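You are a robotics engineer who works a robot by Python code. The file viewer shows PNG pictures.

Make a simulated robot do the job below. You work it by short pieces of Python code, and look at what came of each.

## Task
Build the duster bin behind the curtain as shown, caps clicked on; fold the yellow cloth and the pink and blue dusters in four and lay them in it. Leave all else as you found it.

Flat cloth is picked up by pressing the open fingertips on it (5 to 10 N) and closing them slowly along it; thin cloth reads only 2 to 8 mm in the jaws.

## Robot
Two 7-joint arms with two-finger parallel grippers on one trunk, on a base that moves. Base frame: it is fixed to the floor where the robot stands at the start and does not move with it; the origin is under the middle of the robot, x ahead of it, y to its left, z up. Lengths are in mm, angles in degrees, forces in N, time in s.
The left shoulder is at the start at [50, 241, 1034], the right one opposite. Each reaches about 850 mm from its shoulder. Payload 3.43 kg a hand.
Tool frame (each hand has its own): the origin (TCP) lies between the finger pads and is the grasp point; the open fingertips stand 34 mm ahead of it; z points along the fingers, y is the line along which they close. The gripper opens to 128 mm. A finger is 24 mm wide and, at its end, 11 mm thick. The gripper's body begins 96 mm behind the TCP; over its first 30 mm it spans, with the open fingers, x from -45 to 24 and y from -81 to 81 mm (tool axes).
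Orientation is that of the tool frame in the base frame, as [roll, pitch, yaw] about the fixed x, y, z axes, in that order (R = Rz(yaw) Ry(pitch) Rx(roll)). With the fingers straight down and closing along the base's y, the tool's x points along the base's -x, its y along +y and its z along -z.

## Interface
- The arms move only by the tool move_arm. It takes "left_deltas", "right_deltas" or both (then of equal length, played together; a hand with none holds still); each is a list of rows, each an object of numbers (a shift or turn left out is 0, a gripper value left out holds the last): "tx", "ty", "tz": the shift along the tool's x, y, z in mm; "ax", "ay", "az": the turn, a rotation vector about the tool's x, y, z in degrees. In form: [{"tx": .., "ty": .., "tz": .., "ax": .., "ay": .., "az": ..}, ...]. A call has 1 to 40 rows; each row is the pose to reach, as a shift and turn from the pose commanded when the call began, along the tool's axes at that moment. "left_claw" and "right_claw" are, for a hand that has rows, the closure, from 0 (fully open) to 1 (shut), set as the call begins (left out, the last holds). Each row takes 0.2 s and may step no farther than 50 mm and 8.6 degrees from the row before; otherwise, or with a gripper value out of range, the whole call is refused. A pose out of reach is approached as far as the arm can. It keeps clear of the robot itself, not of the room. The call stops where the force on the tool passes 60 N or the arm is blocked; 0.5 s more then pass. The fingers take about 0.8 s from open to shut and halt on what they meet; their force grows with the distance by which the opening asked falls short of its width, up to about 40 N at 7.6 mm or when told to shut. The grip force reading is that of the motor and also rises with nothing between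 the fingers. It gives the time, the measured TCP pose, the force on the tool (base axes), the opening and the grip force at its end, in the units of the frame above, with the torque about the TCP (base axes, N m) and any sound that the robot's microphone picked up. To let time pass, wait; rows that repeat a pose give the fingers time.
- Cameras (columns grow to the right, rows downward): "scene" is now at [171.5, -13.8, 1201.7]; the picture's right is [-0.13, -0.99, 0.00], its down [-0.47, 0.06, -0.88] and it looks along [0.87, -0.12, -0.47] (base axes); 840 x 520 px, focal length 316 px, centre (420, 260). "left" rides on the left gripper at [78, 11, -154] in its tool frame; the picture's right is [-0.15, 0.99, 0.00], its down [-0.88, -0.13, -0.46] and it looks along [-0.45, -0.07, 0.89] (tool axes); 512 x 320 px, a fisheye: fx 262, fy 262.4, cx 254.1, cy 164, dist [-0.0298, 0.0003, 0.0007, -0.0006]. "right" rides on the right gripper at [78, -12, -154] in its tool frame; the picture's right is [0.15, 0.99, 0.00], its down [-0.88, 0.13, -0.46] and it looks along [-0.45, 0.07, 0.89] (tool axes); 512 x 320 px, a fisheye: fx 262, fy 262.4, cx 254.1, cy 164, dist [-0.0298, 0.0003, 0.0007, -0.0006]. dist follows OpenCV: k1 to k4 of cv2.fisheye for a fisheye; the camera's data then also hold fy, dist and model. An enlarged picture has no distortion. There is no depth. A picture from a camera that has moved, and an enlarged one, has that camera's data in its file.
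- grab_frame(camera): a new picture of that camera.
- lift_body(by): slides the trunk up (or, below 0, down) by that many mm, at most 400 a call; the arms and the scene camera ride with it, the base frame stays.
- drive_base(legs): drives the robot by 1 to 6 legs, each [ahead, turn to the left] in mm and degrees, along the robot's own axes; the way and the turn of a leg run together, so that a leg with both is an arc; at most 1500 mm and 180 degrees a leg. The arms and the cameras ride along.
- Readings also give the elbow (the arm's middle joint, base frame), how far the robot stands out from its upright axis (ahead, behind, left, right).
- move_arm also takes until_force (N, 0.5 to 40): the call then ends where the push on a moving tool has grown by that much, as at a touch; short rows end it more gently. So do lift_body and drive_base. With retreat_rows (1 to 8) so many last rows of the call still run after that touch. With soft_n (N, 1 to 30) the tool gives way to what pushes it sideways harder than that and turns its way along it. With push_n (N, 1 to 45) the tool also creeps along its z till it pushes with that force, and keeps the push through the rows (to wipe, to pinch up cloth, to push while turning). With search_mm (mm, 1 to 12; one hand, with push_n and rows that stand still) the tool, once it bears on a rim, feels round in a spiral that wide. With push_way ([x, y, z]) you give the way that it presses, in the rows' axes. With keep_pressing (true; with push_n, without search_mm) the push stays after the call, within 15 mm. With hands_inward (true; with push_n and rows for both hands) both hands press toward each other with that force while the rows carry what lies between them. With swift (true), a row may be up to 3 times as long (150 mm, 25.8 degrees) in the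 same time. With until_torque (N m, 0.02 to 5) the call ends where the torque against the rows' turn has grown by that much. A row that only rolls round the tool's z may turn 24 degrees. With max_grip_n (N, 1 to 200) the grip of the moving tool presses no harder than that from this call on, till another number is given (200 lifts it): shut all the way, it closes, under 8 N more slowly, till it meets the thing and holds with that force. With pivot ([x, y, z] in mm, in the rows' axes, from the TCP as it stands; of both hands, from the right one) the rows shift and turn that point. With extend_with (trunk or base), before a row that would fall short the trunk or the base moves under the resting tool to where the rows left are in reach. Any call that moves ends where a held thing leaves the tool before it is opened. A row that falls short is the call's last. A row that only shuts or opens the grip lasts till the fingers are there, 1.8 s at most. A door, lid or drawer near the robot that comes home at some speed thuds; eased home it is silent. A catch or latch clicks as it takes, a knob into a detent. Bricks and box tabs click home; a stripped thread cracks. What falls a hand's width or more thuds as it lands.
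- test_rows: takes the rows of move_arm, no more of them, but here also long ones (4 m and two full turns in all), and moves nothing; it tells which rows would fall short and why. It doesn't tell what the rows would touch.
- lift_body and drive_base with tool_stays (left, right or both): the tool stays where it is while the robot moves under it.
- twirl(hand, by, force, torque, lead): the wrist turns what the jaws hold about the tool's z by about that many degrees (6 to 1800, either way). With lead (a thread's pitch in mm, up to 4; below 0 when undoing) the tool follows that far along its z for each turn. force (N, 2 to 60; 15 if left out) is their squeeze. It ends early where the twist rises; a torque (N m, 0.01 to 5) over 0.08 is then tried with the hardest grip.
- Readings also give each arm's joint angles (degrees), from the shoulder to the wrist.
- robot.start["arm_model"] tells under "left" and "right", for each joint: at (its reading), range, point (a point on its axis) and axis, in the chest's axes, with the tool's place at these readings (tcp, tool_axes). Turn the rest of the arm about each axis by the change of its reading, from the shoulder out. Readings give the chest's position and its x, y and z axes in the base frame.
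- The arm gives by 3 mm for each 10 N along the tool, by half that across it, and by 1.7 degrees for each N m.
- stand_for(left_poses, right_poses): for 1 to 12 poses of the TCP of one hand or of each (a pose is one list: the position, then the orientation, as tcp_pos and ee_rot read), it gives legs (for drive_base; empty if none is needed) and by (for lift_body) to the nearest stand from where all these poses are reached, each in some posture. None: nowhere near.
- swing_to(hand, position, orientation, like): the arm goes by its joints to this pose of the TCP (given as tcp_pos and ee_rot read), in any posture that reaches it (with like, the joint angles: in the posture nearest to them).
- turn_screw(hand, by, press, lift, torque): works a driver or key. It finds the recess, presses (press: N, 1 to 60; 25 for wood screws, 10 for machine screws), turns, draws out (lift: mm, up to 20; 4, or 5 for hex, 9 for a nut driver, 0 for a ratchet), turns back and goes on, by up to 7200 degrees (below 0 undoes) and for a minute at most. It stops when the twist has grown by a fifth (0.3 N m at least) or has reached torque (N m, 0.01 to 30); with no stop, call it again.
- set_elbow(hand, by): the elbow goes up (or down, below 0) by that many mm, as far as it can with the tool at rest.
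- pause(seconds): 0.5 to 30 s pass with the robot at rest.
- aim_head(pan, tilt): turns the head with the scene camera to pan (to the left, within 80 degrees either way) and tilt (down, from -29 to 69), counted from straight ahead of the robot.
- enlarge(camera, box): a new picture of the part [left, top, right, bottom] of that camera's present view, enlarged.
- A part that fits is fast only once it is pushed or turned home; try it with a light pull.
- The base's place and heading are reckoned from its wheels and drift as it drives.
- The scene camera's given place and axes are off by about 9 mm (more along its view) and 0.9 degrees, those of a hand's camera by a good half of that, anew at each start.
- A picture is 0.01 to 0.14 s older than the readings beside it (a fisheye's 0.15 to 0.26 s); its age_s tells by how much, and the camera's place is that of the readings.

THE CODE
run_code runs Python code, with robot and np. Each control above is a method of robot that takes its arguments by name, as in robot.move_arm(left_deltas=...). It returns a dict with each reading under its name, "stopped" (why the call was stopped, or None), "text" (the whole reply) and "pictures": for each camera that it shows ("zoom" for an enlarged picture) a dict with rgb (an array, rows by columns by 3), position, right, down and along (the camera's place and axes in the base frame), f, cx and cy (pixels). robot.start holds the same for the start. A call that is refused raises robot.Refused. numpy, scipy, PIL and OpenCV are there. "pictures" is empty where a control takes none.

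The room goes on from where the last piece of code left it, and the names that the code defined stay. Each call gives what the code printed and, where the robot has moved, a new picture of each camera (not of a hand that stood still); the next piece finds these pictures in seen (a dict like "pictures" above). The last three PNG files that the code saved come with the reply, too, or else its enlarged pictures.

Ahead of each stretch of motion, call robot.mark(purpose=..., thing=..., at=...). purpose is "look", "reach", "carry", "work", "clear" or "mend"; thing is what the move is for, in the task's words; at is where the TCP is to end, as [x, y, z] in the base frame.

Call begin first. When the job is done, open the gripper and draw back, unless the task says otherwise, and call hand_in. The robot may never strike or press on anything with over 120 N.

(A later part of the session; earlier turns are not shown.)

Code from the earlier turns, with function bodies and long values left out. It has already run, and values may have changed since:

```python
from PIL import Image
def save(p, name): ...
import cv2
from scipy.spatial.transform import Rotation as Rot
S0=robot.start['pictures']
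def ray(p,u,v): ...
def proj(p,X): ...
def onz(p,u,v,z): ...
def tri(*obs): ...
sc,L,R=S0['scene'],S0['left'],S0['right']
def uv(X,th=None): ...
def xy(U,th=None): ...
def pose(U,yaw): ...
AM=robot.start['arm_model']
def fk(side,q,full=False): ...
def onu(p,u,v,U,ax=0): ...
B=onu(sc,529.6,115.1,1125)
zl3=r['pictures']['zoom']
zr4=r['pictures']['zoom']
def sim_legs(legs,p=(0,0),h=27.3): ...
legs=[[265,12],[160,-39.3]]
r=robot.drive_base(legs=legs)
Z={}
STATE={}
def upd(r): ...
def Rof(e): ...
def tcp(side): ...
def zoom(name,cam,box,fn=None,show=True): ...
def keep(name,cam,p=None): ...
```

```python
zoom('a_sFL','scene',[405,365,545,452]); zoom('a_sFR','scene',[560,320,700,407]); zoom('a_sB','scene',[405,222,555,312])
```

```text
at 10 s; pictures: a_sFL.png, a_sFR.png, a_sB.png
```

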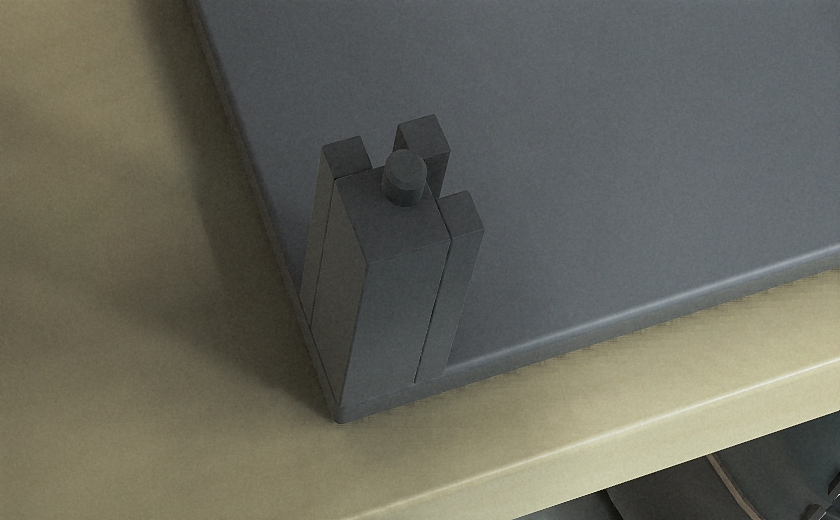

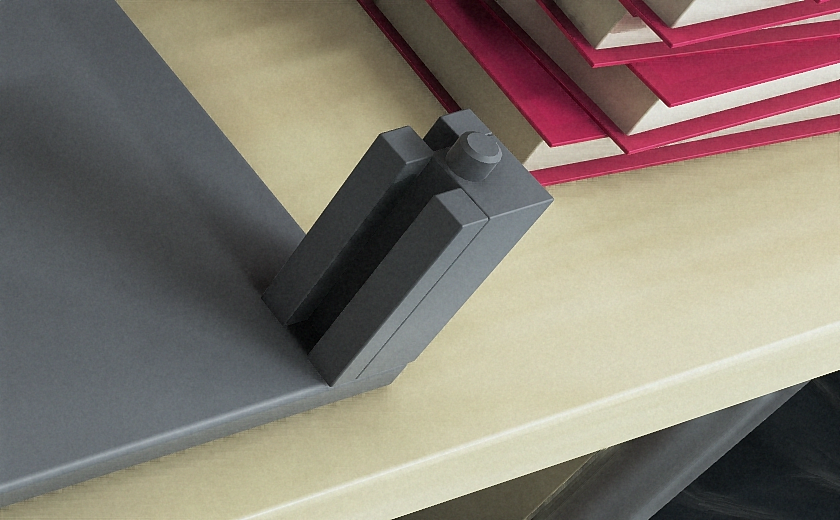

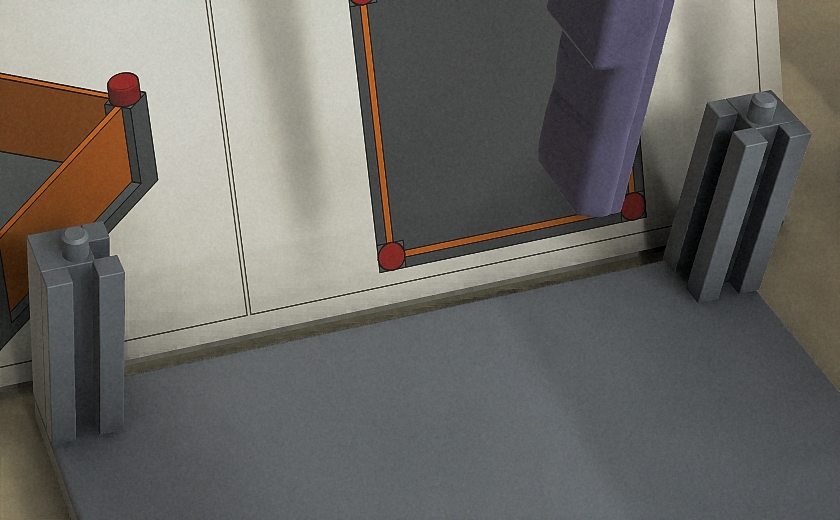

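```python
zoom('a_rFR','right',[190,0,250,40]); zoom('a_rFL','right',[370,15,430,70]); zoom('a_rBR','right',[178,148,232,202])
for k in ['a_rFR','a_rFL','a_rBR']: print(Z[k]['f'],Z[k]['cx'],Z[k]['cy'])
```

```text
1839.9 542.8 1423.0
1112.9 -560.5 936.0
1910.0 625.4 171.9
at 10 s; pictures: a_rFR.png, a_rFL.png, a_rBR.png
```

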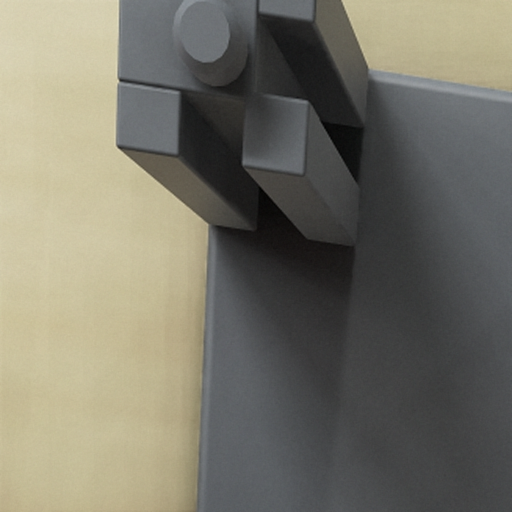

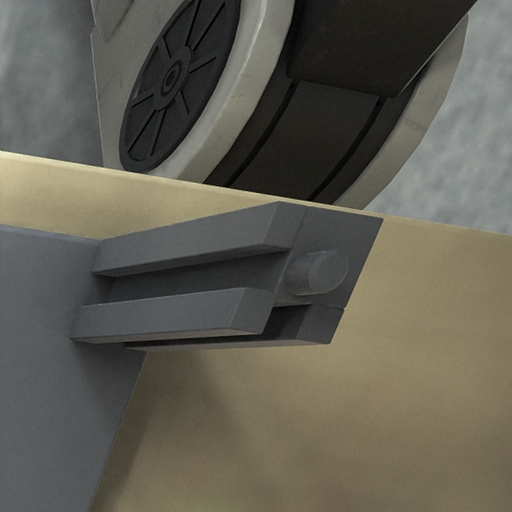

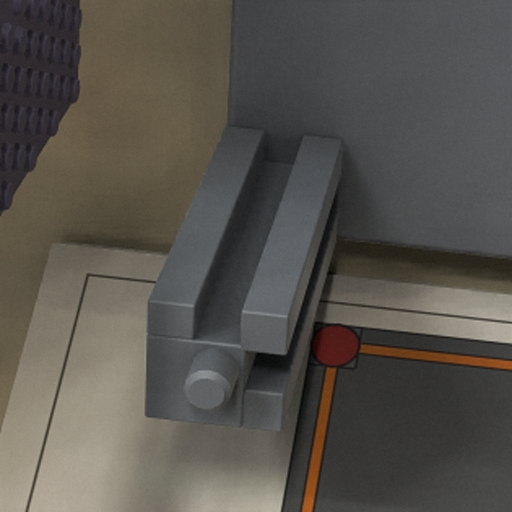

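```python
zoom('a_rF1','right',[135,110,205,180]); zoom('a_rF2','right',[315,135,385,205]); zoom('a_sRF','scene',[490,175,640,268])
def overlay(name,pts=(),lines=(),fn='ov.png',P=None,scale=1,gain=1.0):
    p=P if P is not None else Z[name]
    im=np.clip(np.array(p['rgb'],float)*gain,0,255).astype(np.uint8).copy()
    if scale!=1: im=cv2.resize(im,None,fx=scale,fy=scale,interpolation=cv2.INTER_CUBIC)
    f=lambda X: tuple(np.round(((proj(p,X)+0.0)*scale+(scale-1)/2)*16).astype(int).tolist())
    for a,b in lines:
        n=8 if p.get('dist') is not None else 1
        for i in range(n):
            cv2.line(im,f(np.array(a)+(np.array(b)-a)*i/n),f(np.array(a)+(np.array(b)-a)*(i+1)/n),(0,255,0),1,cv2.LINE_AA,4)
    for X in pts: cv2.circle(im,f(X),40,(255,255,0),1,cv2.LINE_AA,4)
    Image.fromarray(im).save(fn)
def finger_lines(P,Rm,w):
    Ls=[]
    for s in(-1,1):
        c=[np.array([x,s*y,34.]) for x,y in[(-12,w/2),(12,w/2),(12,w/2+11),(-12,w/2+11)]]
        for i in range(4):
            Ls.append((P+Rm@c[i],P+Rm@c[(i+1)%4])); Ls.append((P+Rm@c[i],P+Rm@(c[i]-[0,0,30])))
    return Ls
for k in ['a_rF1','a_rF2','a_sRF']:
    overlay(k,lines=finger_lines(*tcp('right'),128),fn=k+'.png',gain=1.3)
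```

```text
at 10 s; pictures: a_rF1.png, a_rF2.png, a_sRF.png
```

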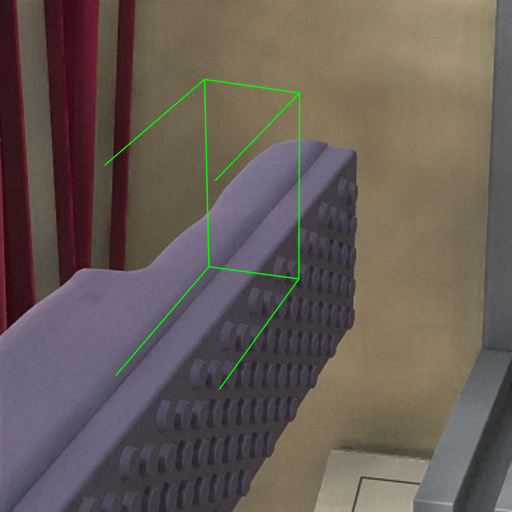

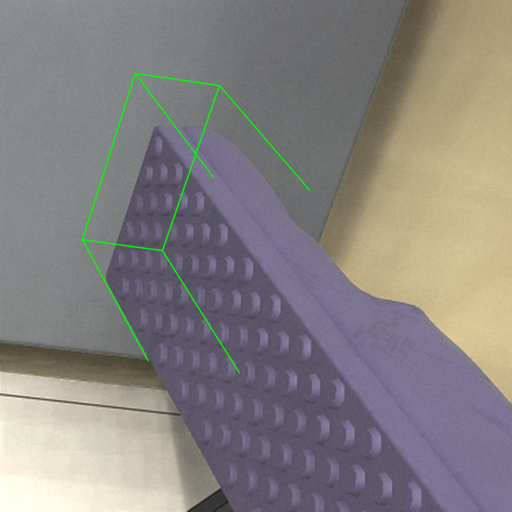

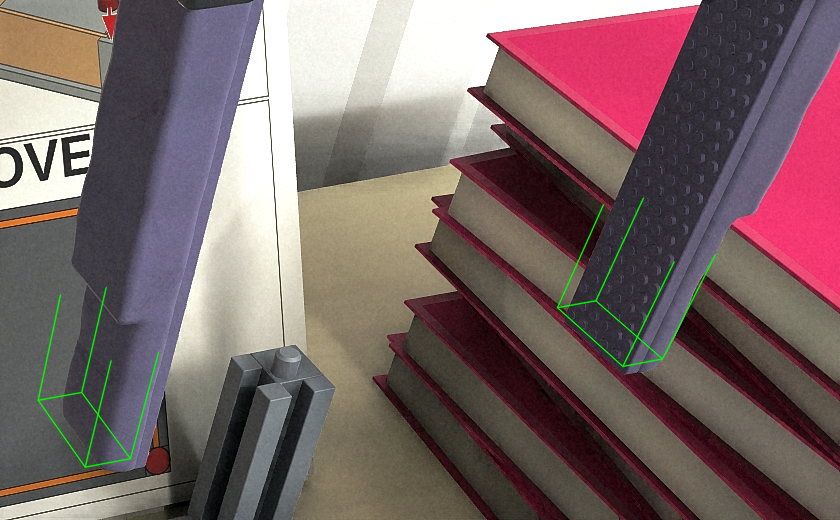

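```python
zoom('a_lF1','left',[135,125,205,195]); zoom('a_lF2','left',[320,105,390,175]); zoom('a_sLF','scene',[60,215,260,335])
for k in ['a_lF1','a_lF2','a_sLF']:
    overlay(k,lines=finger_lines(*tcp('left'),128),fn=k+'.png',gain=1.5)
```

```text
at 10 s; pictures: a_lF1.png, a_lF2.png, a_sLF.png
```

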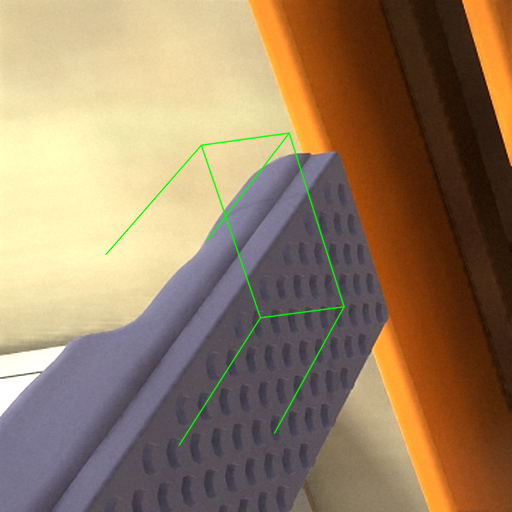

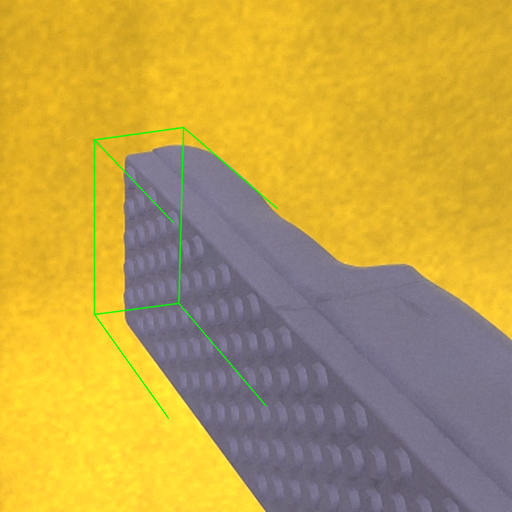

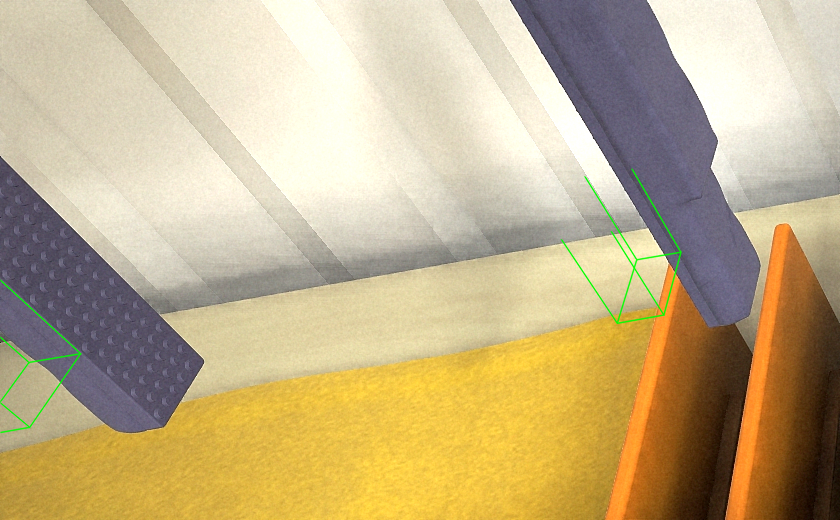

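```python
zoom('a_lT','left',[130,5,330,235]); zoom('a_sT','scene',[170,245,350,475]); zoom('a_rT','right',[405,90,512,260])
```

```text
at 10 s; pictures: a_lT.png, a_sT.png, a_rT.png
```

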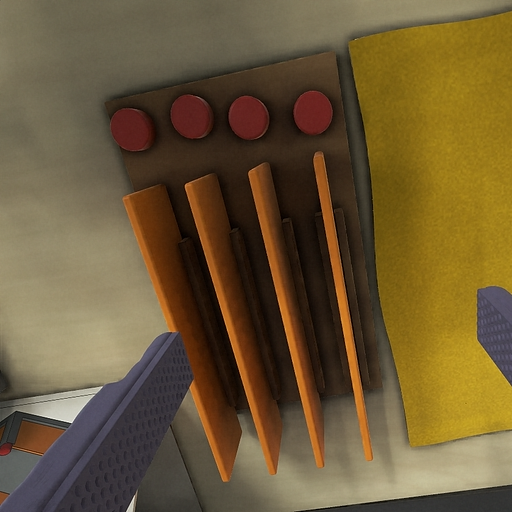

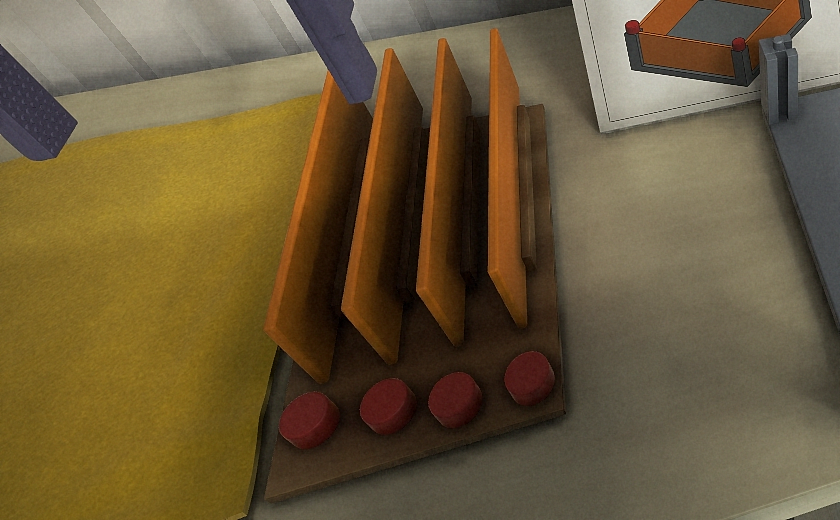

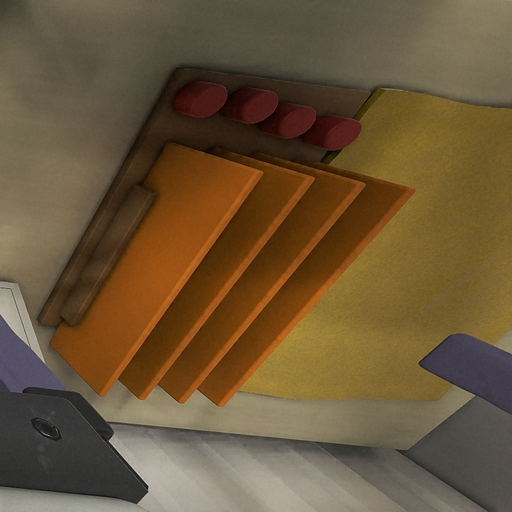

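```python
zoom('a_lB1','left',[10,25,90,95]); zoom('a_lB2','left',[0,150,110,215]); zoom('a_sRS','scene',[520,100,680,190])
```

```text
at 10 s; pictures: a_lB1.png, a_lB2.png, a_sRS.png
```

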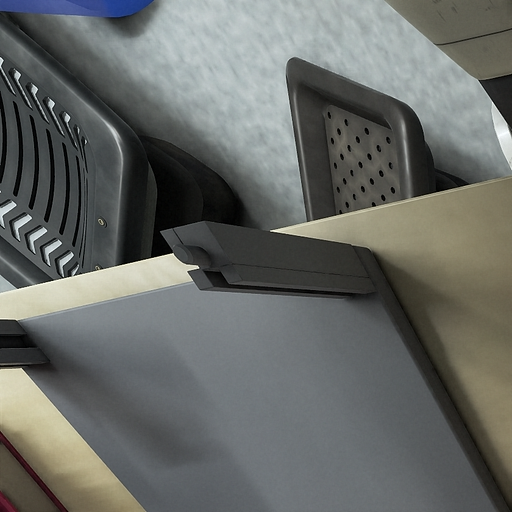

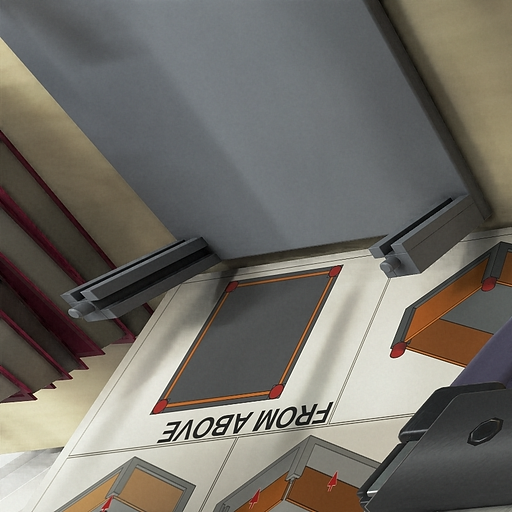

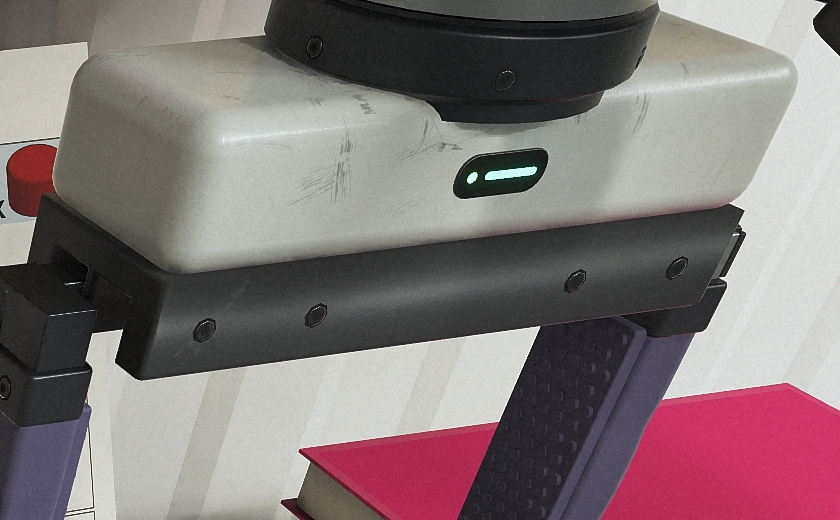

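```python
zoom('a_rS','right',[100,150,430,310],show=False); zoom('a_lS','left',[90,150,430,310],show=False); zoom('a_sLS','scene',[0,130,200,250],show=False)
for k in ['a_rS','a_lS','a_sLS']: overlay(k,fn=k+'.png',gain=2.0,scale=2 if k!='a_sLS' else 1)
```

```text
at 10 s; pictures: a_rS.png, a_lS.png, a_sLS.png
```

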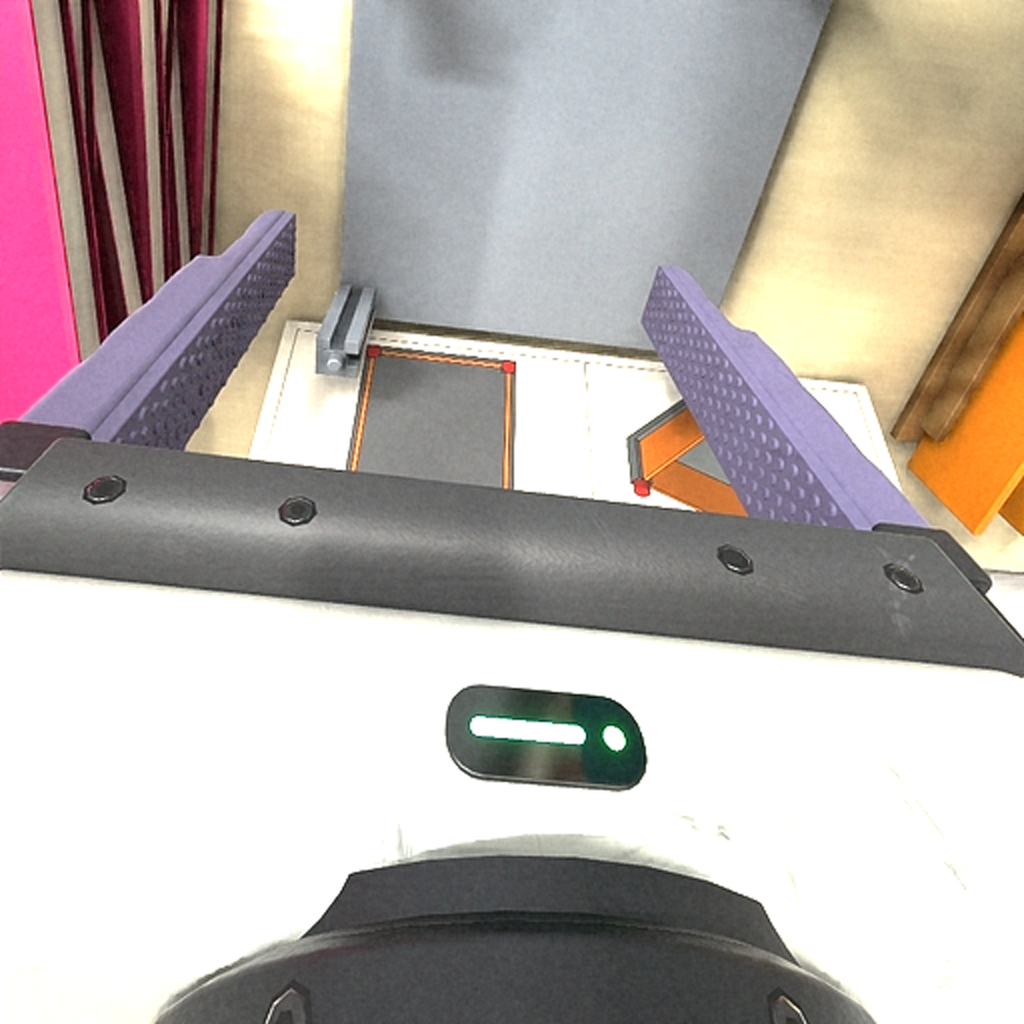

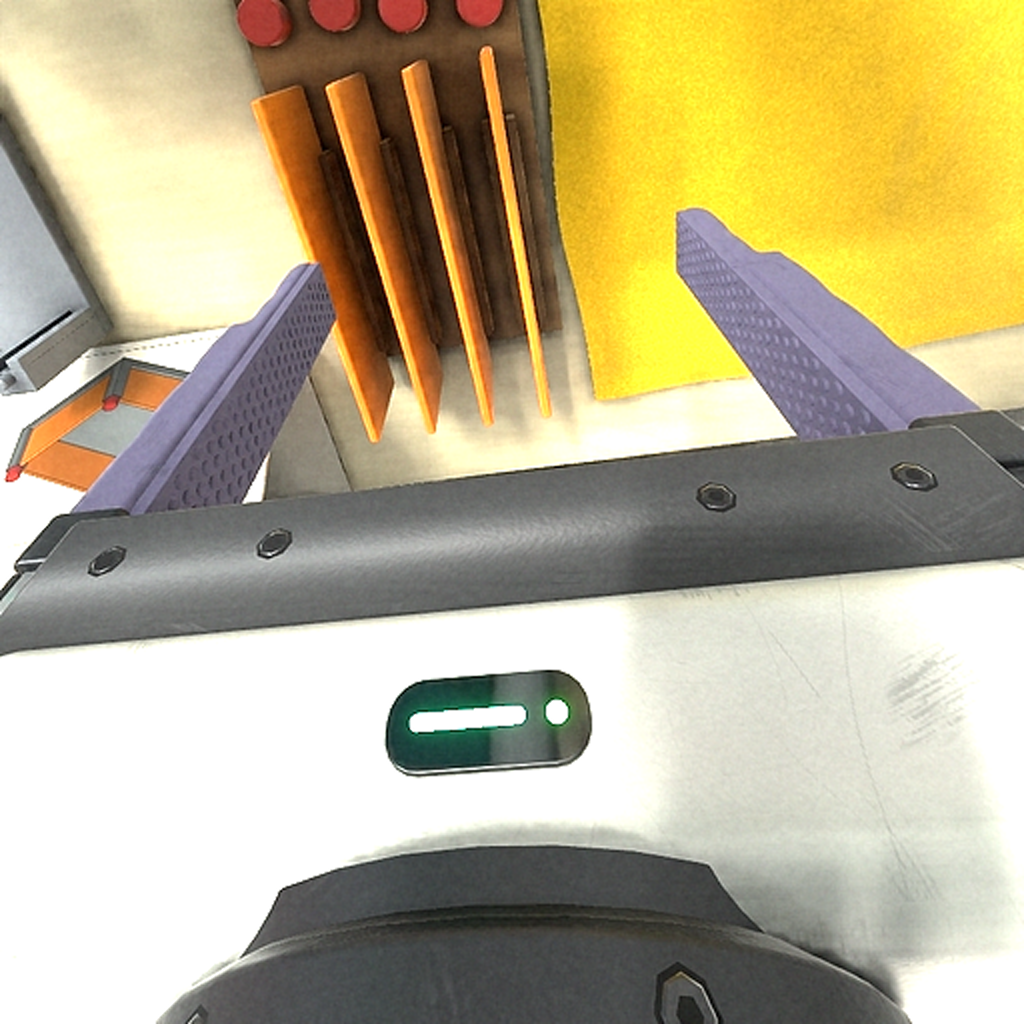

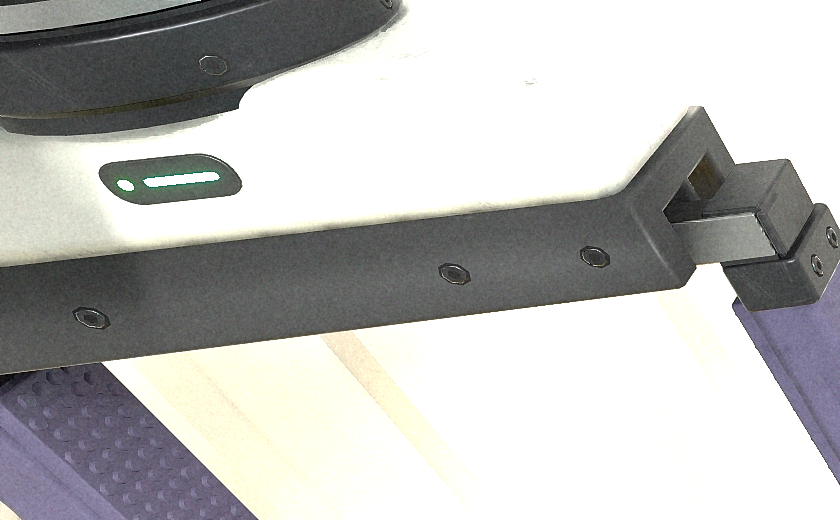

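```python
from scipy.optimize import least_squares
PAR={}; PRI={}
def par(n,v,sig=None):
    PAR[n]=np.atleast_1d(np.array(v,float))
    if sig is not None: PRI[n]=(PAR[n].copy(),np.array(sig,float))
for c,sp,sr in [('scene',[6,6,12],0.7),('left',4,0.4),('right',4,0.4)]:
    par(c+'_t',[0,0,0],sp); par(c+'_r',[0,0,0],sr)
par('pad',[12,0.7,34],[0.4,0.7,0.5]); par('screw',[20,30,55,-85],100); par('led',[24,8,-115],100)
par('off_left',[0,0,0],0.6); par('off_right',[0,0,0],0.6)
def corr(p,P=None):
    P=PAR if P is None else P
    c=p['cam']; A=np.array([p['right'],p['down'],p['along']],float).T
    U,_,Vt=np.linalg.svd(A); A=U@Vt
    q={k:v for k,v in p.items()}
    q['position']=np.array(p['position'])+A@P[c+'_t']+(P['off_'+c] if c!='scene' else 0)
    A2=A@Rot.from_rotvec(np.radians(P[c+'_r'])).as_matrix()
    q['right'],q['down'],q['along']=A2.T
    return q
def C(name): return corr(Z[name])
OBS=[]  # (picture, fn(P,pic)->X, u, v, sigma, label)
def toolpt(side,f):
    def g(P,p):
        T,Rm=p['tools'][side]; return T+P['off_'+side]+Rm@np.array(f(P))
    return g
def ob(name,fn,u,v,s=1.5,lab=''): OBS.append((name,fn,u,v,s,lab))
def tip(side,sx,sy,w=128): return toolpt(side,lambda P:[sx*P['pad'][0],sy*(w/2+P['pad'][1]),P['pad'][2]])
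def screw(side,i): return toolpt(side,lambda P:[P['screw'][0],[-P['screw'][2],-P['screw'][1],P['screw'][1],P['screw'][2]][i],P['screw'][3]])
def led(side): return toolpt(side,lambda P:P['led'])
for n,side,sx,sy,u,v,s in [('a_rF1','right',1,-1,356,150,3),('a_rF1','right',-1,-1,354,324,3),('a_rF2','right',1,1,156,125,3),('a_rF2','right',-1,1,105,282,4),
    ('a_sRF','right',1,-1,625,374,2),('a_sRF','right',1,1,147,469,2),
    ('a_lF1','left',1,-1,337,152,3),('a_lF1','left',-1,-1,388,320,3),('a_lF2','left',1,1,126,156,3),('a_lF2','left',-1,1,126,319,3),
    ('a_sLF','left',1,1,164,427,2),('a_sLF','left',-1,1,204,361,2),('a_sLF','left',1,-1,709,327,2)]:
    ob(n,tip(side,sx,sy),u,v,s,'tip')
for i,(u,v) in enumerate([(105,489),(298,510),(735,559),(903,577)]): ob('a_rS',screw('right',i),u/2,v/2,1,'screw')
for i,(u,v) in enumerate([(107,561),(274,543),(716,497),(913,476)]): ob('a_lS',screw('left',i),u/2,v/2,1,'screw')
for i,(u,v) in zip([3,2,1,0],[(204,330),(316,316),(575,281),(677,268)]): ob('a_sRS',screw('right',i),u,v,1.5,'screw')
for i,(u,v) in zip([2,1,0],[(92,318),(455,274),(595,257)]): ob('a_sLS',screw('left',i),u,v,1.5,'screw')
ob('a_rS',led('right'),614/2,738/2,1,'led'); ob('a_lS',led('left'),557/2,712/2,1,'led'); ob('a_sRS',led('right'),472,178,1.5,'led'); ob('a_sLS',led('left'),125,185,1.5,'led')
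c0=xy([780,-40,0])
par('bin',[c0[0],c0[1],-27.5]); par('bdim',[125,125,24,8,810,750,8],[50,50,5,3,50,50,5])
def binpt(sa,sb,k,lev='top',bn='bin'):
    def g(P,p=None):
        Ha,Hb,s,w,zt,zb,h=P['bdim']
        pq=dict(O=(0,0),A1=(s,0),A2=(s,w),B1=(0,s),B2=(w,s),I=(s,s),I1=(s,s-w),I2=(s-w,s),pin=(s/2,s/2))[k]
        z=zt+h if k=='pin' else (zt if lev=='top' else zb)
        t=np.radians(P[bn][2]); a=sa*(Ha-pq[0]); b=sb*(Hb-pq[1])
        return np.array([P[bn][0]+a*np.cos(t)-b*np.sin(t),P[bn][1]+a*np.sin(t)+b*np.cos(t),z])
    return g
def post(n,sa,sb,d,s=1.5,bn='bin'):
    for k,(u,v) in d.items():
        ob(n,binpt(sa,sb,k.rstrip('_'),'bot' if k.endswith('_') else 'top',bn),u,v,s,f'{sa}{sb}{k}')
post('a_sFL',-1,1,dict(O=(368,265),B1=(485,230),B2=(469,191),A1=(322,146),A2=(360,136),I=(434,114),I1=(398,124),I2=(450,150),pin=(405,166)),2)
post('a_sFR',-1,-1,dict(O=(553,199),B1=(463,225),B2=(437,195),A1=(469,109),A2=(442,117),I=(381,133),I1=(409,126),I2=(405,163),pin=(484,148),B1_=(331,386),I_=(262,297)),2)
post('a_sB',1,1,dict(O=(27,236),I=(124,271),I1=(99,277),I2=(118,256),pin=(75,236),I_=(124,432)),2)
post('a_sB',1,-1,dict(O=(774,90),A1=(811,133),A2=(789,138),B1=(707,103),I=(745,146),I1=(767,142),I2=(734,132),pin=(764,101),I_=(699,303)),2)
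post('a_rFR',-1,-1,dict(A1=(117,146),A2=(178,154),I1=(243,165),I=(304,174),I2=(308,101),B2=(314,20),pin=(204,30),I_=(355,246)),3)
post('a_rFL',-1,1,dict(O=(383,218),B1=(280,201),B2=(264,245),I2=(246,288),I=(230,329),I1=(262,334),A2=(297,339),A1=(331,344),pin=(329,271),I_=(72,338)),2.5)
post('a_rBR',1,-1,dict(O=(146,416),A1=(150,301),A2=(195,305),I1=(243,313),I=(288,317),I2=(286,353),B2=(282,394),B1=(280,430),pin=(206,389),I_=(343,141),A1_=(229,127)),3)
post('a_lB1',-1,1,dict(O=(205,221),B1=(161,231),I=(200,289)),2)
post('a_lB2',1,1,dict(pin=(387,268),I=(369,249)),2); post('a_lB2',1,-1,dict(pin=(73,313)),2)
def free(n,obs,s=1.5):
    par(n,tri(*[(C(a),u,v) for a,u,v in obs])[0])
    for a,u,v in obs: ob(a,(lambda n:lambda P,p:P[n])(n),u,v,s,n)
free('cap0',[('a_lT',129,130),('a_sT',528,374),('a_rT',210,99)])
free('cap1',[('a_lT',190,116),('a_sT',453,397),('a_rT',262,105)])
free('cap2',[('a_lT',248,117),('a_sT',384,402),('a_rT',300,120)])
free('cap3',[('a_lT',313,112),('a_sT',305,416),('a_rT',346,132)])
for i,(l,s_,r_) in enumerate([((127,198),(492,272),(260,171)),((189,184),(420,291),(312,177)),((252,170),(345,310),(362,182)),((318,153),(269,329),(413,189))]):
    free(f'pn{i}',[('a_lT',*l),('a_sT',*s_),('a_rT',*r_)])
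for i,(l,s_,r_) in enumerate([((226,481),(494,29),(104,397)),((274,474),(442,39),(143,400)),((321,467),(389,48),(183,403))]):
    free(f'pf{i}',[('a_lT',*l),('a_sT',*s_),('a_rT',*r_)])
free('pf3',[('a_lT',370,461),('a_rT',222,407)])
free('yNR',[('a_lT',349,41),('a_sT',246,516),('a_rT',379,88)],2)
free('trNR',[('a_lT',105,102),('a_sT',565,412),('a_rT',177,68)],2)
def solve(verbose=True,fixed=()):
    keys=[k for k in PAR if k not in fixed]; sizes=[len(PAR[k]) for k in keys]
    def unpack(x):
        P=dict(PAR); i=0
        for k,n in zip(keys,sizes): P[k]=x[i:i+n]; i+=n
        return P
    names=sorted({o[0] for o in OBS})
    def res(x):
        P=unpack(x); cc={n:corr(Z[n],P) for n in names}; out=[]
        for n,fn,u,v,s,l in OBS: out+=list((proj(cc[n],fn(P,Z[n]))-[u,v])/s)
        for k,(m,s) in PRI.items(): out+=list((P[k]-m)/s)
        return np.array(out)
    sol=least_squares(res,np.concatenate([PAR[k] for k in keys]),loss='soft_l1',f_scale=2.0,x_scale='jac',max_nfev=40)
    PAR.update({k:v.copy() for k,v in unpack(sol.x).items()})
    sd=np.sqrt(np.diag(np.linalg.pinv(sol.jac.T@sol.jac))); SD=unpack(sd)
    rr=sol.fun[:2*len(OBS)].reshape(-1,2)
    print('rms',np.sqrt((rr**2).mean()).round(2))
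    for o,e in zip(OBS,rr):
        if np.abs(e).max()>2.5: print('  out',o[0],o[5],(e*o[4]).round(1))
    if verbose:
        for k in keys: print(k,PAR[k].round(2).tolist(),'+-',SD[k].round(2).tolist())
    return SD
import time; t0=time.time(); SD=solve(); print(time.time()-t0)
```

```text
rms 0.5
  out a_lT pn3 [-0.9  5.1]
scene_t [-5.48, 0.39, -19.46] +- [0.68, 0.78, 0.94]
scene_r [0.36, -0.64, 0.35] +- [0.07, 0.07, 0.06]
left_t [-3.12, -1.14, -5.08] +- [0.21, 0.44, 0.7]
left_r [0.05, -0.53, 0.2] +- [0.1, 0.07, 0.08]
right_t [-4.51, -3.51, -8.46] +- [0.18, 0.43, 0.7]
right_r [0.57, -0.13, -0.02] +- [0.1, 0.06, 0.07]
pad [11.82, 0.79, 34.13] +- [0.14, 0.19, 0.5]
screw [23.46, 29.24, 53.27, -104.73] +- [0.31, 0.12, 0.17, 0.64]
led [24.9, 6.53, -128.79] +- [0.38, 0.14, 0.66]
off_left [-0.19, -0.06, 0.19] +- [0.55, 0.58, 0.46]
off_right [0.17, 0.01, -0.22] +- [0.55, 0.58, 0.47]
bin [664.99, -392.22, -27.97] +- [0.58, 0.58, 0.07]
bdim [126.77, 126.67, 23.52, 7.6, 831.05, 761.57, 7.6] +- [0.3, 0.27, 0.12, 0.11, 0.84, 0.97, 0.34]
cap0 [767.38, -94.09, 771.94] +- [0.82, 0.77, 1.29]
cap1 [785.69, -56.98, 771.91] +- [0.86, 0.81, 1.32]
cap2 [809.15, -27.86, 772.43] +- [0.9, 0.84, 1.33]
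cap3 [832.11, 6.82, 772.85] +- [0.98, 0.93, 1.37]
pn0 [802.83, -106.29, 824.59] +- [0.79, 0.73, 1.12]
pn1 [819.74, -72.11, 824.65] +- [0.81, 0.75, 1.13]
pn2 [836.64, -38.26, 824.44] +- [0.86, 0.8, 1.17]
pn3 [853.72, -4.63, 824.83] +- [0.98, 0.86, 1.2]
pf0 [994.8, -204.17, 826.58] +- [1.46, 0.93, 1.39]
pf1 [1013.09, -170.18, 825.46] +- [1.52, 0.91, 1.41]
pf2 [1029.67, -136.45, 826.1] +- [1.59, 0.91, 1.42]
pf3 [1048.02, -102.07, 825.78] +- [1.66, 1.1, 1.5]
yNR [815.22, 49.73, 751.6] +- [1.09, 1.08, 1.64]
trNR [743.03, -100.28, 751.79] +- [0.98, 0.94, 1.66]
6.961549997329712
at 10 s; pictures: none, as the robot has not moved
```

```python
TH=np.radians(-27.97)
for k in PAR:
    if k[:3] in('cap','pn0','pn1','pn2','pn3','pf0','pf1','pf2','pf3','yNR','trN'): print(k,uv(PAR[k]))
print('bin',uv([*PAR['bin'][:2],0]),'robot',uv([411.6,3.7,0]), 'L',uv(tcp('left')[0]),'R',uv(tcp('right')[0]))
zoom('a_sSh','scene',[340,0,480,90]); zoom('a_lSh','left',[20,250,110,320]); zoom('a_lP3','left',[235,40,295,100])
```

```text
cap0 [721.9 276.8 771.9]
cap1 [720.6 318.2 771.9]
cap2 [727.7 354.9 772.4]
cap3 [731.7 396.3 772.9]
pn0 [758.9 282.7 824.6]
pn1 [757.8 320.8 824.6]
pn2 [756.9 358.6 824.4]
pn3 [756.2 396.3 824.8]
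pf0 [974.4 286.3 826.6]
pf1 [974.6 324.8 825.5]
pf2 [973.4 362.4 826.1]
pf3 [973.5 401.4 825.8]
yNR [696.7 426.3 751.6]
trNR [703.3 259.9 751.8]
bin [771.3 -34.5   0. ] robot [361.8 196.3   0. ] L [822.3 391.4 958.4] R [785.1 -86.7 951.1]
at 10 s; pictures: a_sSh.png, a_lSh.png, a_lP3.png
```

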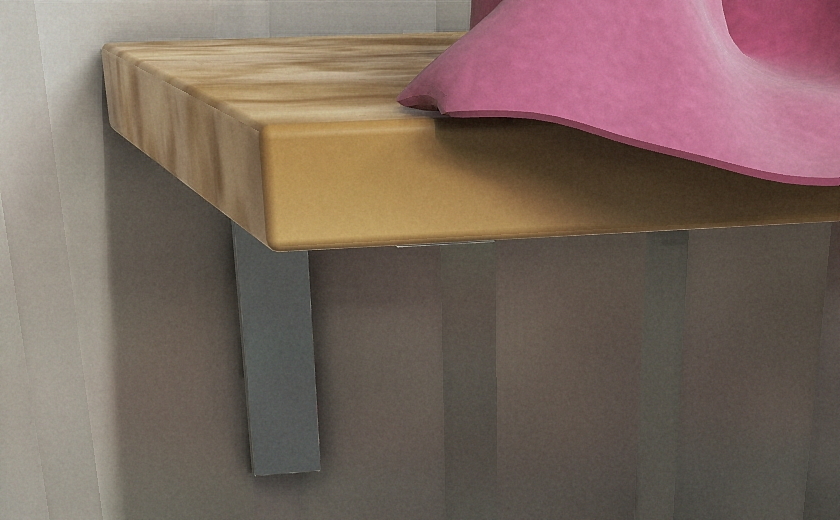

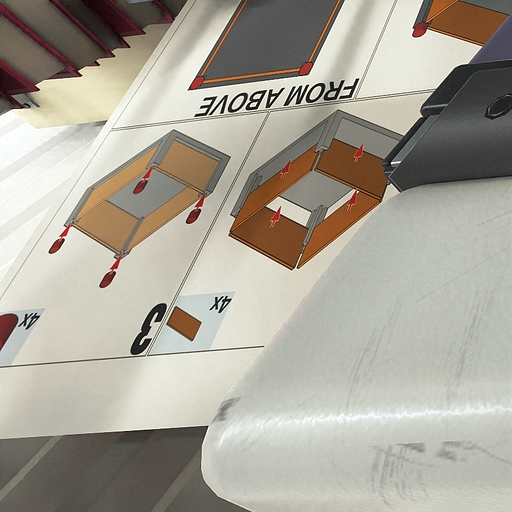

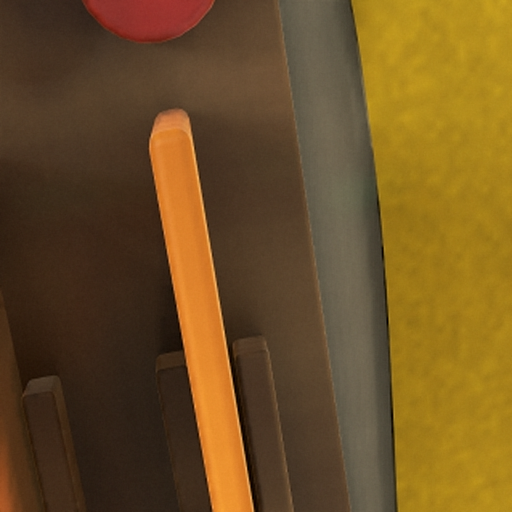

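```python
for k,v in S0.items():
    Z['S0_'+k]=dict(v,cam=k)
s0=C('S0_scene'); q=C('a_sSh')
print('cam',uv(q['position']))
print('check tray corner',uv(onz(s0,429,313,751)),uv(PAR['trNR']),' bin FL',uv(onz(s0,499,349,751)),uv(binpt(-1,1,'O')(PAR)))
for (a,b) in [((525.1,121.4),(262,124)),((525.1,129.9),(270,251)),((529.6,115.1),(102,44)),((541,152),(287,473))]:
    X,e=tri((s0,*a),(q,*b)); print(uv(X),e)
for U in [1110,1120,1130]:
    B=onu(q,102,44,U); F=uv(onz(q,262,124,B[2])); print(B,F,onu(q,270,251,F[0]),onu(q,110,128,U), onu(q,262,124,B[1],1))
q=C('a_lP3'); print('thick',np.linalg.norm(onz(q,149,148,825)-onz(q,191,141,825)), uv(onz(q,170,128,825)))
q=C('A_scene'); print('desk edges',[uv(onz(q,*p,750)) for p in [(322,250),(20,303),(300,503),(840,325),(600,405)]])
print('sheet',uv(onz(q,340,303,750)),uv(tri((q,302,127),(s0,476,171))[0]))
print('books',[uv(tri((q,*a),(C('A_right'),*b))[0]) for a,b in [((705,288),(98,9)),((578,182),(108,215)),((649,347),(165,22))]])
```

```text
cam [ 509.9  179.1 1190.4]
check tray corner [712.9 265.7 751. ] [703.3 259.9 751.8]  bin FL [648.4  92.9 751. ] [644.5  92.1 831.1]
[ 867.   114.6 1160.5] [0.9, 0.9]
[ 877.   113.  1143.1] [0.3, 0.3]
[1047.6  117.6 1162.1] [0.6, 0.6]
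[1066.4   77.9 1070.4] [2.0, 2.0]
[1110.   110.5 1159.4] [ 892.1  110.  1159.4] [ 892.1  110.2 1141.5] [1110.   110.9 1142.2] [ 889.7  110.5 1159.6]
[1120.   109.3 1158.9] [ 898.5  108.9 1158.9] [ 898.5  109.1 1140.7] [1120.   109.8 1141.4] [ 896.   109.3 1159.1]
[1130.   108.2 1158.3] [ 904.9  107.7 1158.3] [ 904.9  107.9 1139.9] [1130.   108.6 1140.6] [ 902.3  108.2 1158.5]
thick 5.992585475162349 [755.1 397.2 825. ]
desk edges [array([1080.2,  246.5,  750. ]), array([1082.7,  793.5,  750. ]), array([629.3, 291.6, 750. ]), array([ 632.1, -577.8,  750. ]), array([ 629.5, -105.8,  750. ])]
sheet [915.7 222.  750. ] [ 960.2  219.6 1041.1]
books [array([ 675.5, -243.1,  895.7]), array([ 898.6, -227.2,  919. ]), array([ 679.4, -224.4,  767. ])]
at 10 s; pictures: none, as the robot has not moved
```

```python
def T(*obs):
    X,e=tri(*[(C(a),u,v) for a,u,v in obs]); return uv(X),e
print('panel0 bottom',T(('a_rT',169,143),('a_sT',524,327),('a_lT',162,185)))
print('guide',T(('a_rT',151,190),('a_sT',530,258)))
print('tray top',T(('a_rT',182,68),('a_sT',565,410),('a_lT',105,102)))
RZ=lambda a: Rot.from_euler('z',a,degrees=True).as_matrix()
def ori(yaw,lean=0,roll=0):
    c,s=np.cos(np.radians(yaw)),np.sin(np.radians(yaw))
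    M=np.array([[c,s,0],[s,-c,0],[0,0,-1.]]).T
    M=M@Rot.from_euler('y',lean,degrees=True).as_matrix()@Rot.from_euler('x',roll,degrees=True).as_matrix()
    return RZ(np.degrees(TH))@M
def W(U,yaw,lean=0,roll=0): return (xy(np.array(U,float)),ori(yaw,lean,roll))
def describe(side):
    P,Rm=tcp(side); M=RZ(-np.degrees(TH))@Rm
    yaw=np.degrees(np.arctan2(M[0,1],-M[1,1])); roll=np.degrees(np.arcsin(-M[2,1]))
    lean=np.degrees(np.arctan2(M[2,0],-M[2,2]))
    return f"{side} uv={uv(P)} yaw={yaw:.1f} lean={lean:.1f} roll={roll:.1f} F={uv(STATE[side+'_force'])} M={np.round(uv(STATE[side+'_moment']),2).tolist()} w={STATE[side+'_gripper_width']} g={STATE[side+'_grip_force']} elbow={uv(STATE[side+'_elbow'])} q={STATE[side+'_joint angles']}"
from scipy.ndimage import gaussian_filter1d
def dense(start,wps,blend=18,vs=44.,ws=7.8):
    pts=[start]+list(wps); Ps=[start[0]]; Qs=[Rot.from_matrix(start[1]).as_quat()]
    for (a,Ra),(b,Rb) in zip(pts[:-1],pts[1:]):
        rv=Rot.from_matrix(Ra.T@Rb).as_rotvec(); n=max(1,int(np.ceil(max(np.linalg.norm(b-a),np.degrees(np.linalg.norm(rv))*vs/ws))))
        for i in range(1,n+1):
            Ps.append(a+(b-a)*i/n); q=Rot.from_matrix(Ra@Rot.from_rotvec(rv*i/n).as_matrix()).as_quat()
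            Qs.append(q if q@Qs[-1]>0 else -q)
    A=np.hstack([np.array(Ps),np.array(Qs)])
    if blend>0 and len(wps)>1:
        k=int(4*blend); A=np.vstack([np.repeat(A[:1],k,0),A,np.repeat(A[-1:],k,0)])
        A=gaussian_filter1d(A,blend,axis=0,mode='nearest')
    Rs=Rot.from_quat(A[:,3:])
    ds=np.maximum(np.linalg.norm(np.diff(A[:,:3],axis=0),axis=1)/vs,np.degrees((Rs[:-1].inv()*Rs[1:]).magnitude())/ws)+1e-9
    return A,np.concatenate([[0],np.cumsum(ds)])
def prof(n,ramp=2):
    v=np.array([min(1,(i+1)/(ramp+1),(n-i)/(ramp+1)) for i in range(n)]); return np.cumsum(v)/v.sum(), v.sum()
def plan(left=None,right=None,blend=18,vs=44.,ws=7.8,nmin=1,ramp=2,starts=None):
    D={}
    for s,w in(('left',left),('right',right)):
        if w is not None: D[s]=dense((starts or {}).get(s) or tcp(s),w,blend,vs,ws)
    tot=max(d[1][-1] for d in D.values()); n=nmin
    while prof(n,ramp)[1]<tot: n+=1
    f=prof(n,ramp)[0]; out={}
    for s,(A,cum) in D.items():
        B=np.array([np.interp(f*cum[-1],cum,A[:,j]) for j in range(7)]).T
        out[s]=[(b[:3],Rot.from_quat(b[3:]).as_matrix()) for b in B]
    return out
def rows(start,poses):
    P0,R0=start; out=[]
    for P,Rm in poses:
        t=R0.T@(P-P0); a=np.degrees(Rot.from_matrix(R0.T@Rm).as_rotvec())
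        out.append(dict(zip(['tx','ty','tz','ax','ay','az'],[round(float(x),3) for x in [*t,*a]])))
    return out
def test(pl):
    n=len(next(iter(pl.values()))); idx=list(range(n)) if n<=40 else np.linspace(0,n-1,40).round().astype(int)
    r=robot.test_rows(**{s+'_deltas':rows(tcp(s),[p[i] for i in idx]) for s,p in pl.items()}); print(n,'rows:',r['text']); return r
LAST={}
def run(pl,hold=0,quiet=False,**kw):
    pl={s:list(p)+[p[-1]]*hold for s,p in pl.items()}
    n=len(next(iter(pl.values()))); i=0; st={s:tcp(s) for s in pl}
    while i<n:
        j=min(n,i+40)
        r=upd(robot.move_arm(**{s+'_deltas':rows(st[s],p[i:j]) for s,p in pl.items()},**kw))
        st={s:p[j-1] for s,p in pl.items()}; i=j
        if r['stopped']: break
    LAST['r']=r
    if not quiet:
        extra=[l for l in r['text'].split('\n') if not any(l.startswith(k) for k in('t:','left_tcp','left_ee','left_force:','left_moment','left_grip','left_joint','left_elbow','right_tcp','right_ee','right_force:','right_moment','right_grip','right_joint','right_elbow','trunk','robot x','stands','chest','head'))]
        print('t',r['t'],'n',n,'stopped:',r['stopped'],extra)
        for s in pl: print('  ',describe(s))
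    return r
print(describe('left')); print(describe('right'))
p3=(uv(PAR['pn3'])+uv(PAR['pf3']))/2; print(p3, np.degrees(np.arctan2(*(uv(PAR['pf3'])-uv(PAR['pn3']))[[1,0]])))
pl=plan(left=[W([815,395,945],270,15),W([850,399,890],361.1,50)],right=[W([700,-170,975],180,0)])
test(pl)
```

```text
panel0 bottom (array([759.5, 282.3, 757.1]), [0.0, 0.6, 0.6])
guide (array([796.4, 273.4, 774. ]), [0.6, 0.6])
tray top (array([703.2, 260.4, 754.6]), [0.1, 0.4, 0.5])
left uv=[822.3 391.4 958.4] yaw=179.3 lean=-0.2 roll=-0.0 F=[ 0.4  0.2 -1.3] M=[-0.12, 0.1, 0.01] w=128.0 g=0.0 elbow=[ 636.9  623.6 1149. ] q=[118.8, 41.5, -99.9, 96.1, -67.9, 97.1, -125.6]
right uv=[785.1 -86.7 951.1] yaw=179.1 lean=0.0 roll=-0.1 F=[-1.1 -0.8  0.1] M=[-0.03, -0.3, 0.27] w=128.0 g=0.1 elbow=[ 567.2 -289.8 1143. ] q=[125.7, 54.6, -107.6, 103.8, -67.6, 97.0, -132.6]
[864.8 398.9 825.3] 1.3362122240791137
27 rows: left hand would fall short: row 27 (row 27: joint 7 at its end (1 is at the shoulder); short by 1.0 mm and 111.0 degrees; another posture of the arm reaches the last pose; with extend_with the robot looks for a place from which the rows are in reach)
at 10 s; pictures: scene
```

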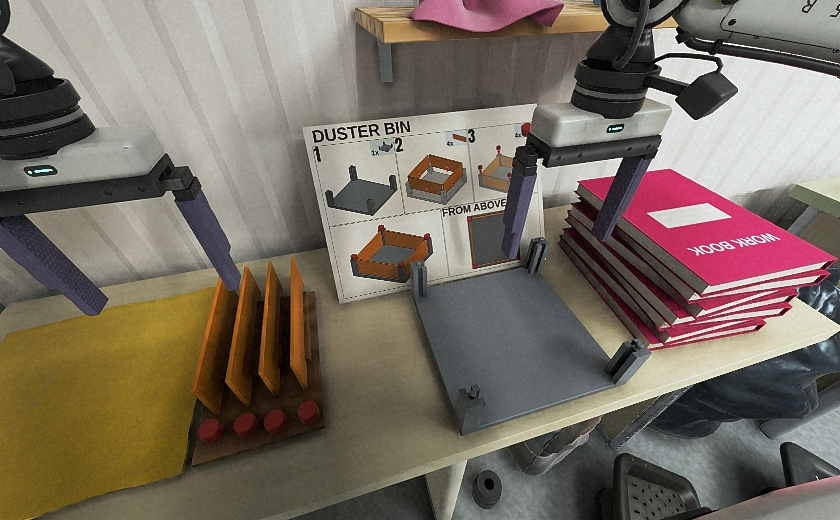

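```python
def rows(start,poses):
    P0,R0=start; out=[]; prev=np.zeros(3)
    for P,Rm in poses:
        t=R0.T@(P-P0); a=np.degrees(Rot.from_matrix(R0.T@Rm).as_rotvec()); m=np.linalg.norm(a)
        if m>60:
            b=a*(m-360)/m
            if np.linalg.norm(b-prev)<np.linalg.norm(a-prev): a=b
        prev=a
        out.append(dict(zip(['tx','ty','tz','ax','ay','az'],[round(float(x),3) for x in [*t,*a]])))
    return out
test(pl)
def chest():
    return np.array(STATE['chest position'],float), np.array(STATE['chest axes'],float).T
def ik_path(side,poses,q0=None,ch=None):
    c,Rc=ch or chest(); q=np.array(q0 if q0 is not None else STATE[side+'_joint angles'],float); rg=np.array(AM[side]['range']); out=[]
    for P,Rm in poses:
        Pc=Rc.T@(P-c); Rq=Rc.T@Rm; qp=q.copy()
        def f(x):
            a,b=fk(side,x); return np.concatenate([(a-Pc),np.degrees(Rot.from_matrix(b@Rq.T).as_rotvec())*5,(x-qp)*0.02])
        s=least_squares(f,np.clip(q,rg[:,0]+1.01,rg[:,1]-1.01),bounds=(rg[:,0]+1,rg[:,1]-1),max_nfev=30); q=s.x
        pts=fk(side,q,True)[2]; out.append((q.copy(),uv(c+Rc@pts[3]),uv(c+Rc@pts[5]),np.linalg.norm(s.fun[:6])))
    return out
def showik(side,poses,step=3,**kw):
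    o=ik_path(side,poses,**kw)
    for i,(q,e,w,er) in enumerate(o):
        if i%step==0 or i==len(o)-1: print(i,'tcp',uv(poses[i][0]).round(),'q',q.round(),'elb',e.round(),'wr',w.round(),'err',round(er,1))
    return o
pl2=plan(left=[W([815,395,945],270,15),W([850,399,890],361.1,50),W([865,399,815],361.1,50),W([865,399,905],361.1,50),W([830,200,915],300,50),W([886,-34,905],270,50),W([886,-34,820],270,50)])
test(pl2); o=showik('left',pl2['left'])
```

```text
27 rows: every row is in reach
44 rows: every row is in reach
0 tcp [822. 391. 958.] q [ 119.   42. -100.   96.  -67.   97. -123.] elb [ 636.  624. 1149.] wr [ 823.  393. 1194.] err 0.0
3 tcp [820. 392. 955.] q [ 119.   43. -102.   95.  -64.   95. -106.] elb [ 632.  629. 1148.] wr [ 829.  406. 1190.] err 0.0
6 tcp [819. 393. 952.] q [ 120.   45. -104.   95.  -61.   92.  -85.] elb [ 624.  639. 1147.] wr [ 831.  424. 1185.] err 0.0
9 tcp [817. 394. 948.] q [ 121.   48. -106.   97.  -59.   88.  -64.] elb [ 613.  651. 1145.] wr [ 826.  442. 1179.] err 0.0
12 tcp [816. 395. 944.] q [ 123.   52. -108.  101.  -59.   82.  -42.] elb [ 597.  665. 1142.] wr [ 812.  458. 1172.] err 0.0
15 tcp [824. 396. 931.] q [ 125.   60. -111.  112.  -69.   69.  -18.] elb [ 565.  693. 1127.] wr [ 769.  473. 1148.] err 0.0
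18 tcp [832. 397. 918.] q [ 126.   65. -114.  124.  -87.   59.   13.] elb [ 545.  708. 1114.] wr [ 726.  468. 1116.] err 0.0
21 tcp [841. 398. 905.] q [ 123.   65. -115.  133. -113.   60.   52.] elb [ 550.  708. 1107.] wr [ 690.  443. 1081.] err 0.0
24 tcp [849. 399. 889.] q [ 115.   57. -115.  138. -134.   73.   90.] elb [ 590.  685. 1103.] wr [ 671.  401. 1044.] err 0.0
27 tcp [865. 397. 894.] q [ 114.   55. -114.  135. -134.   73.   91.] elb [ 599.  678. 1105.] wr [ 684.  395. 1046.] err 0.0
30 tcp [851. 322. 909.] q [ 115.   54. -112.  135. -129.   57.   74.] elb [ 600.  675. 1112.] wr [ 684.  391. 1060.] err 0.0
33 tcp [838. 247. 913.] q [ 116.   49. -112.  128. -116.   39.   51.] elb [ 619.  656. 1121.] wr [ 712.  376. 1064.] err 0.0
36 tcp [843. 147. 913.] q [ 109.   34. -107.  111.  -89.   30.   15.] elb [ 672.  592. 1117.] wr [ 771.  313. 1064.] err 0.0
39 tcp [873.  21. 907.] q [ 95.  11. -93.  79. -68.  41. -22.] elb [ 724.  473. 1061.] wr [ 851.  200. 1059.] err 0.0
42 tcp [886. -34. 834.] q [ 84.  -2. -89.  58. -64.  46. -43.] elb [ 723.  399. 1001.] wr [886. 147. 986.] err 0.0
43 tcp [886. -34. 820.] q [ 82.  -3. -90.  57. -65.  45. -44.] elb [722. 398. 993.] wr [886. 147. 972.] err 0.0
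at 10 s; pictures: scene
```

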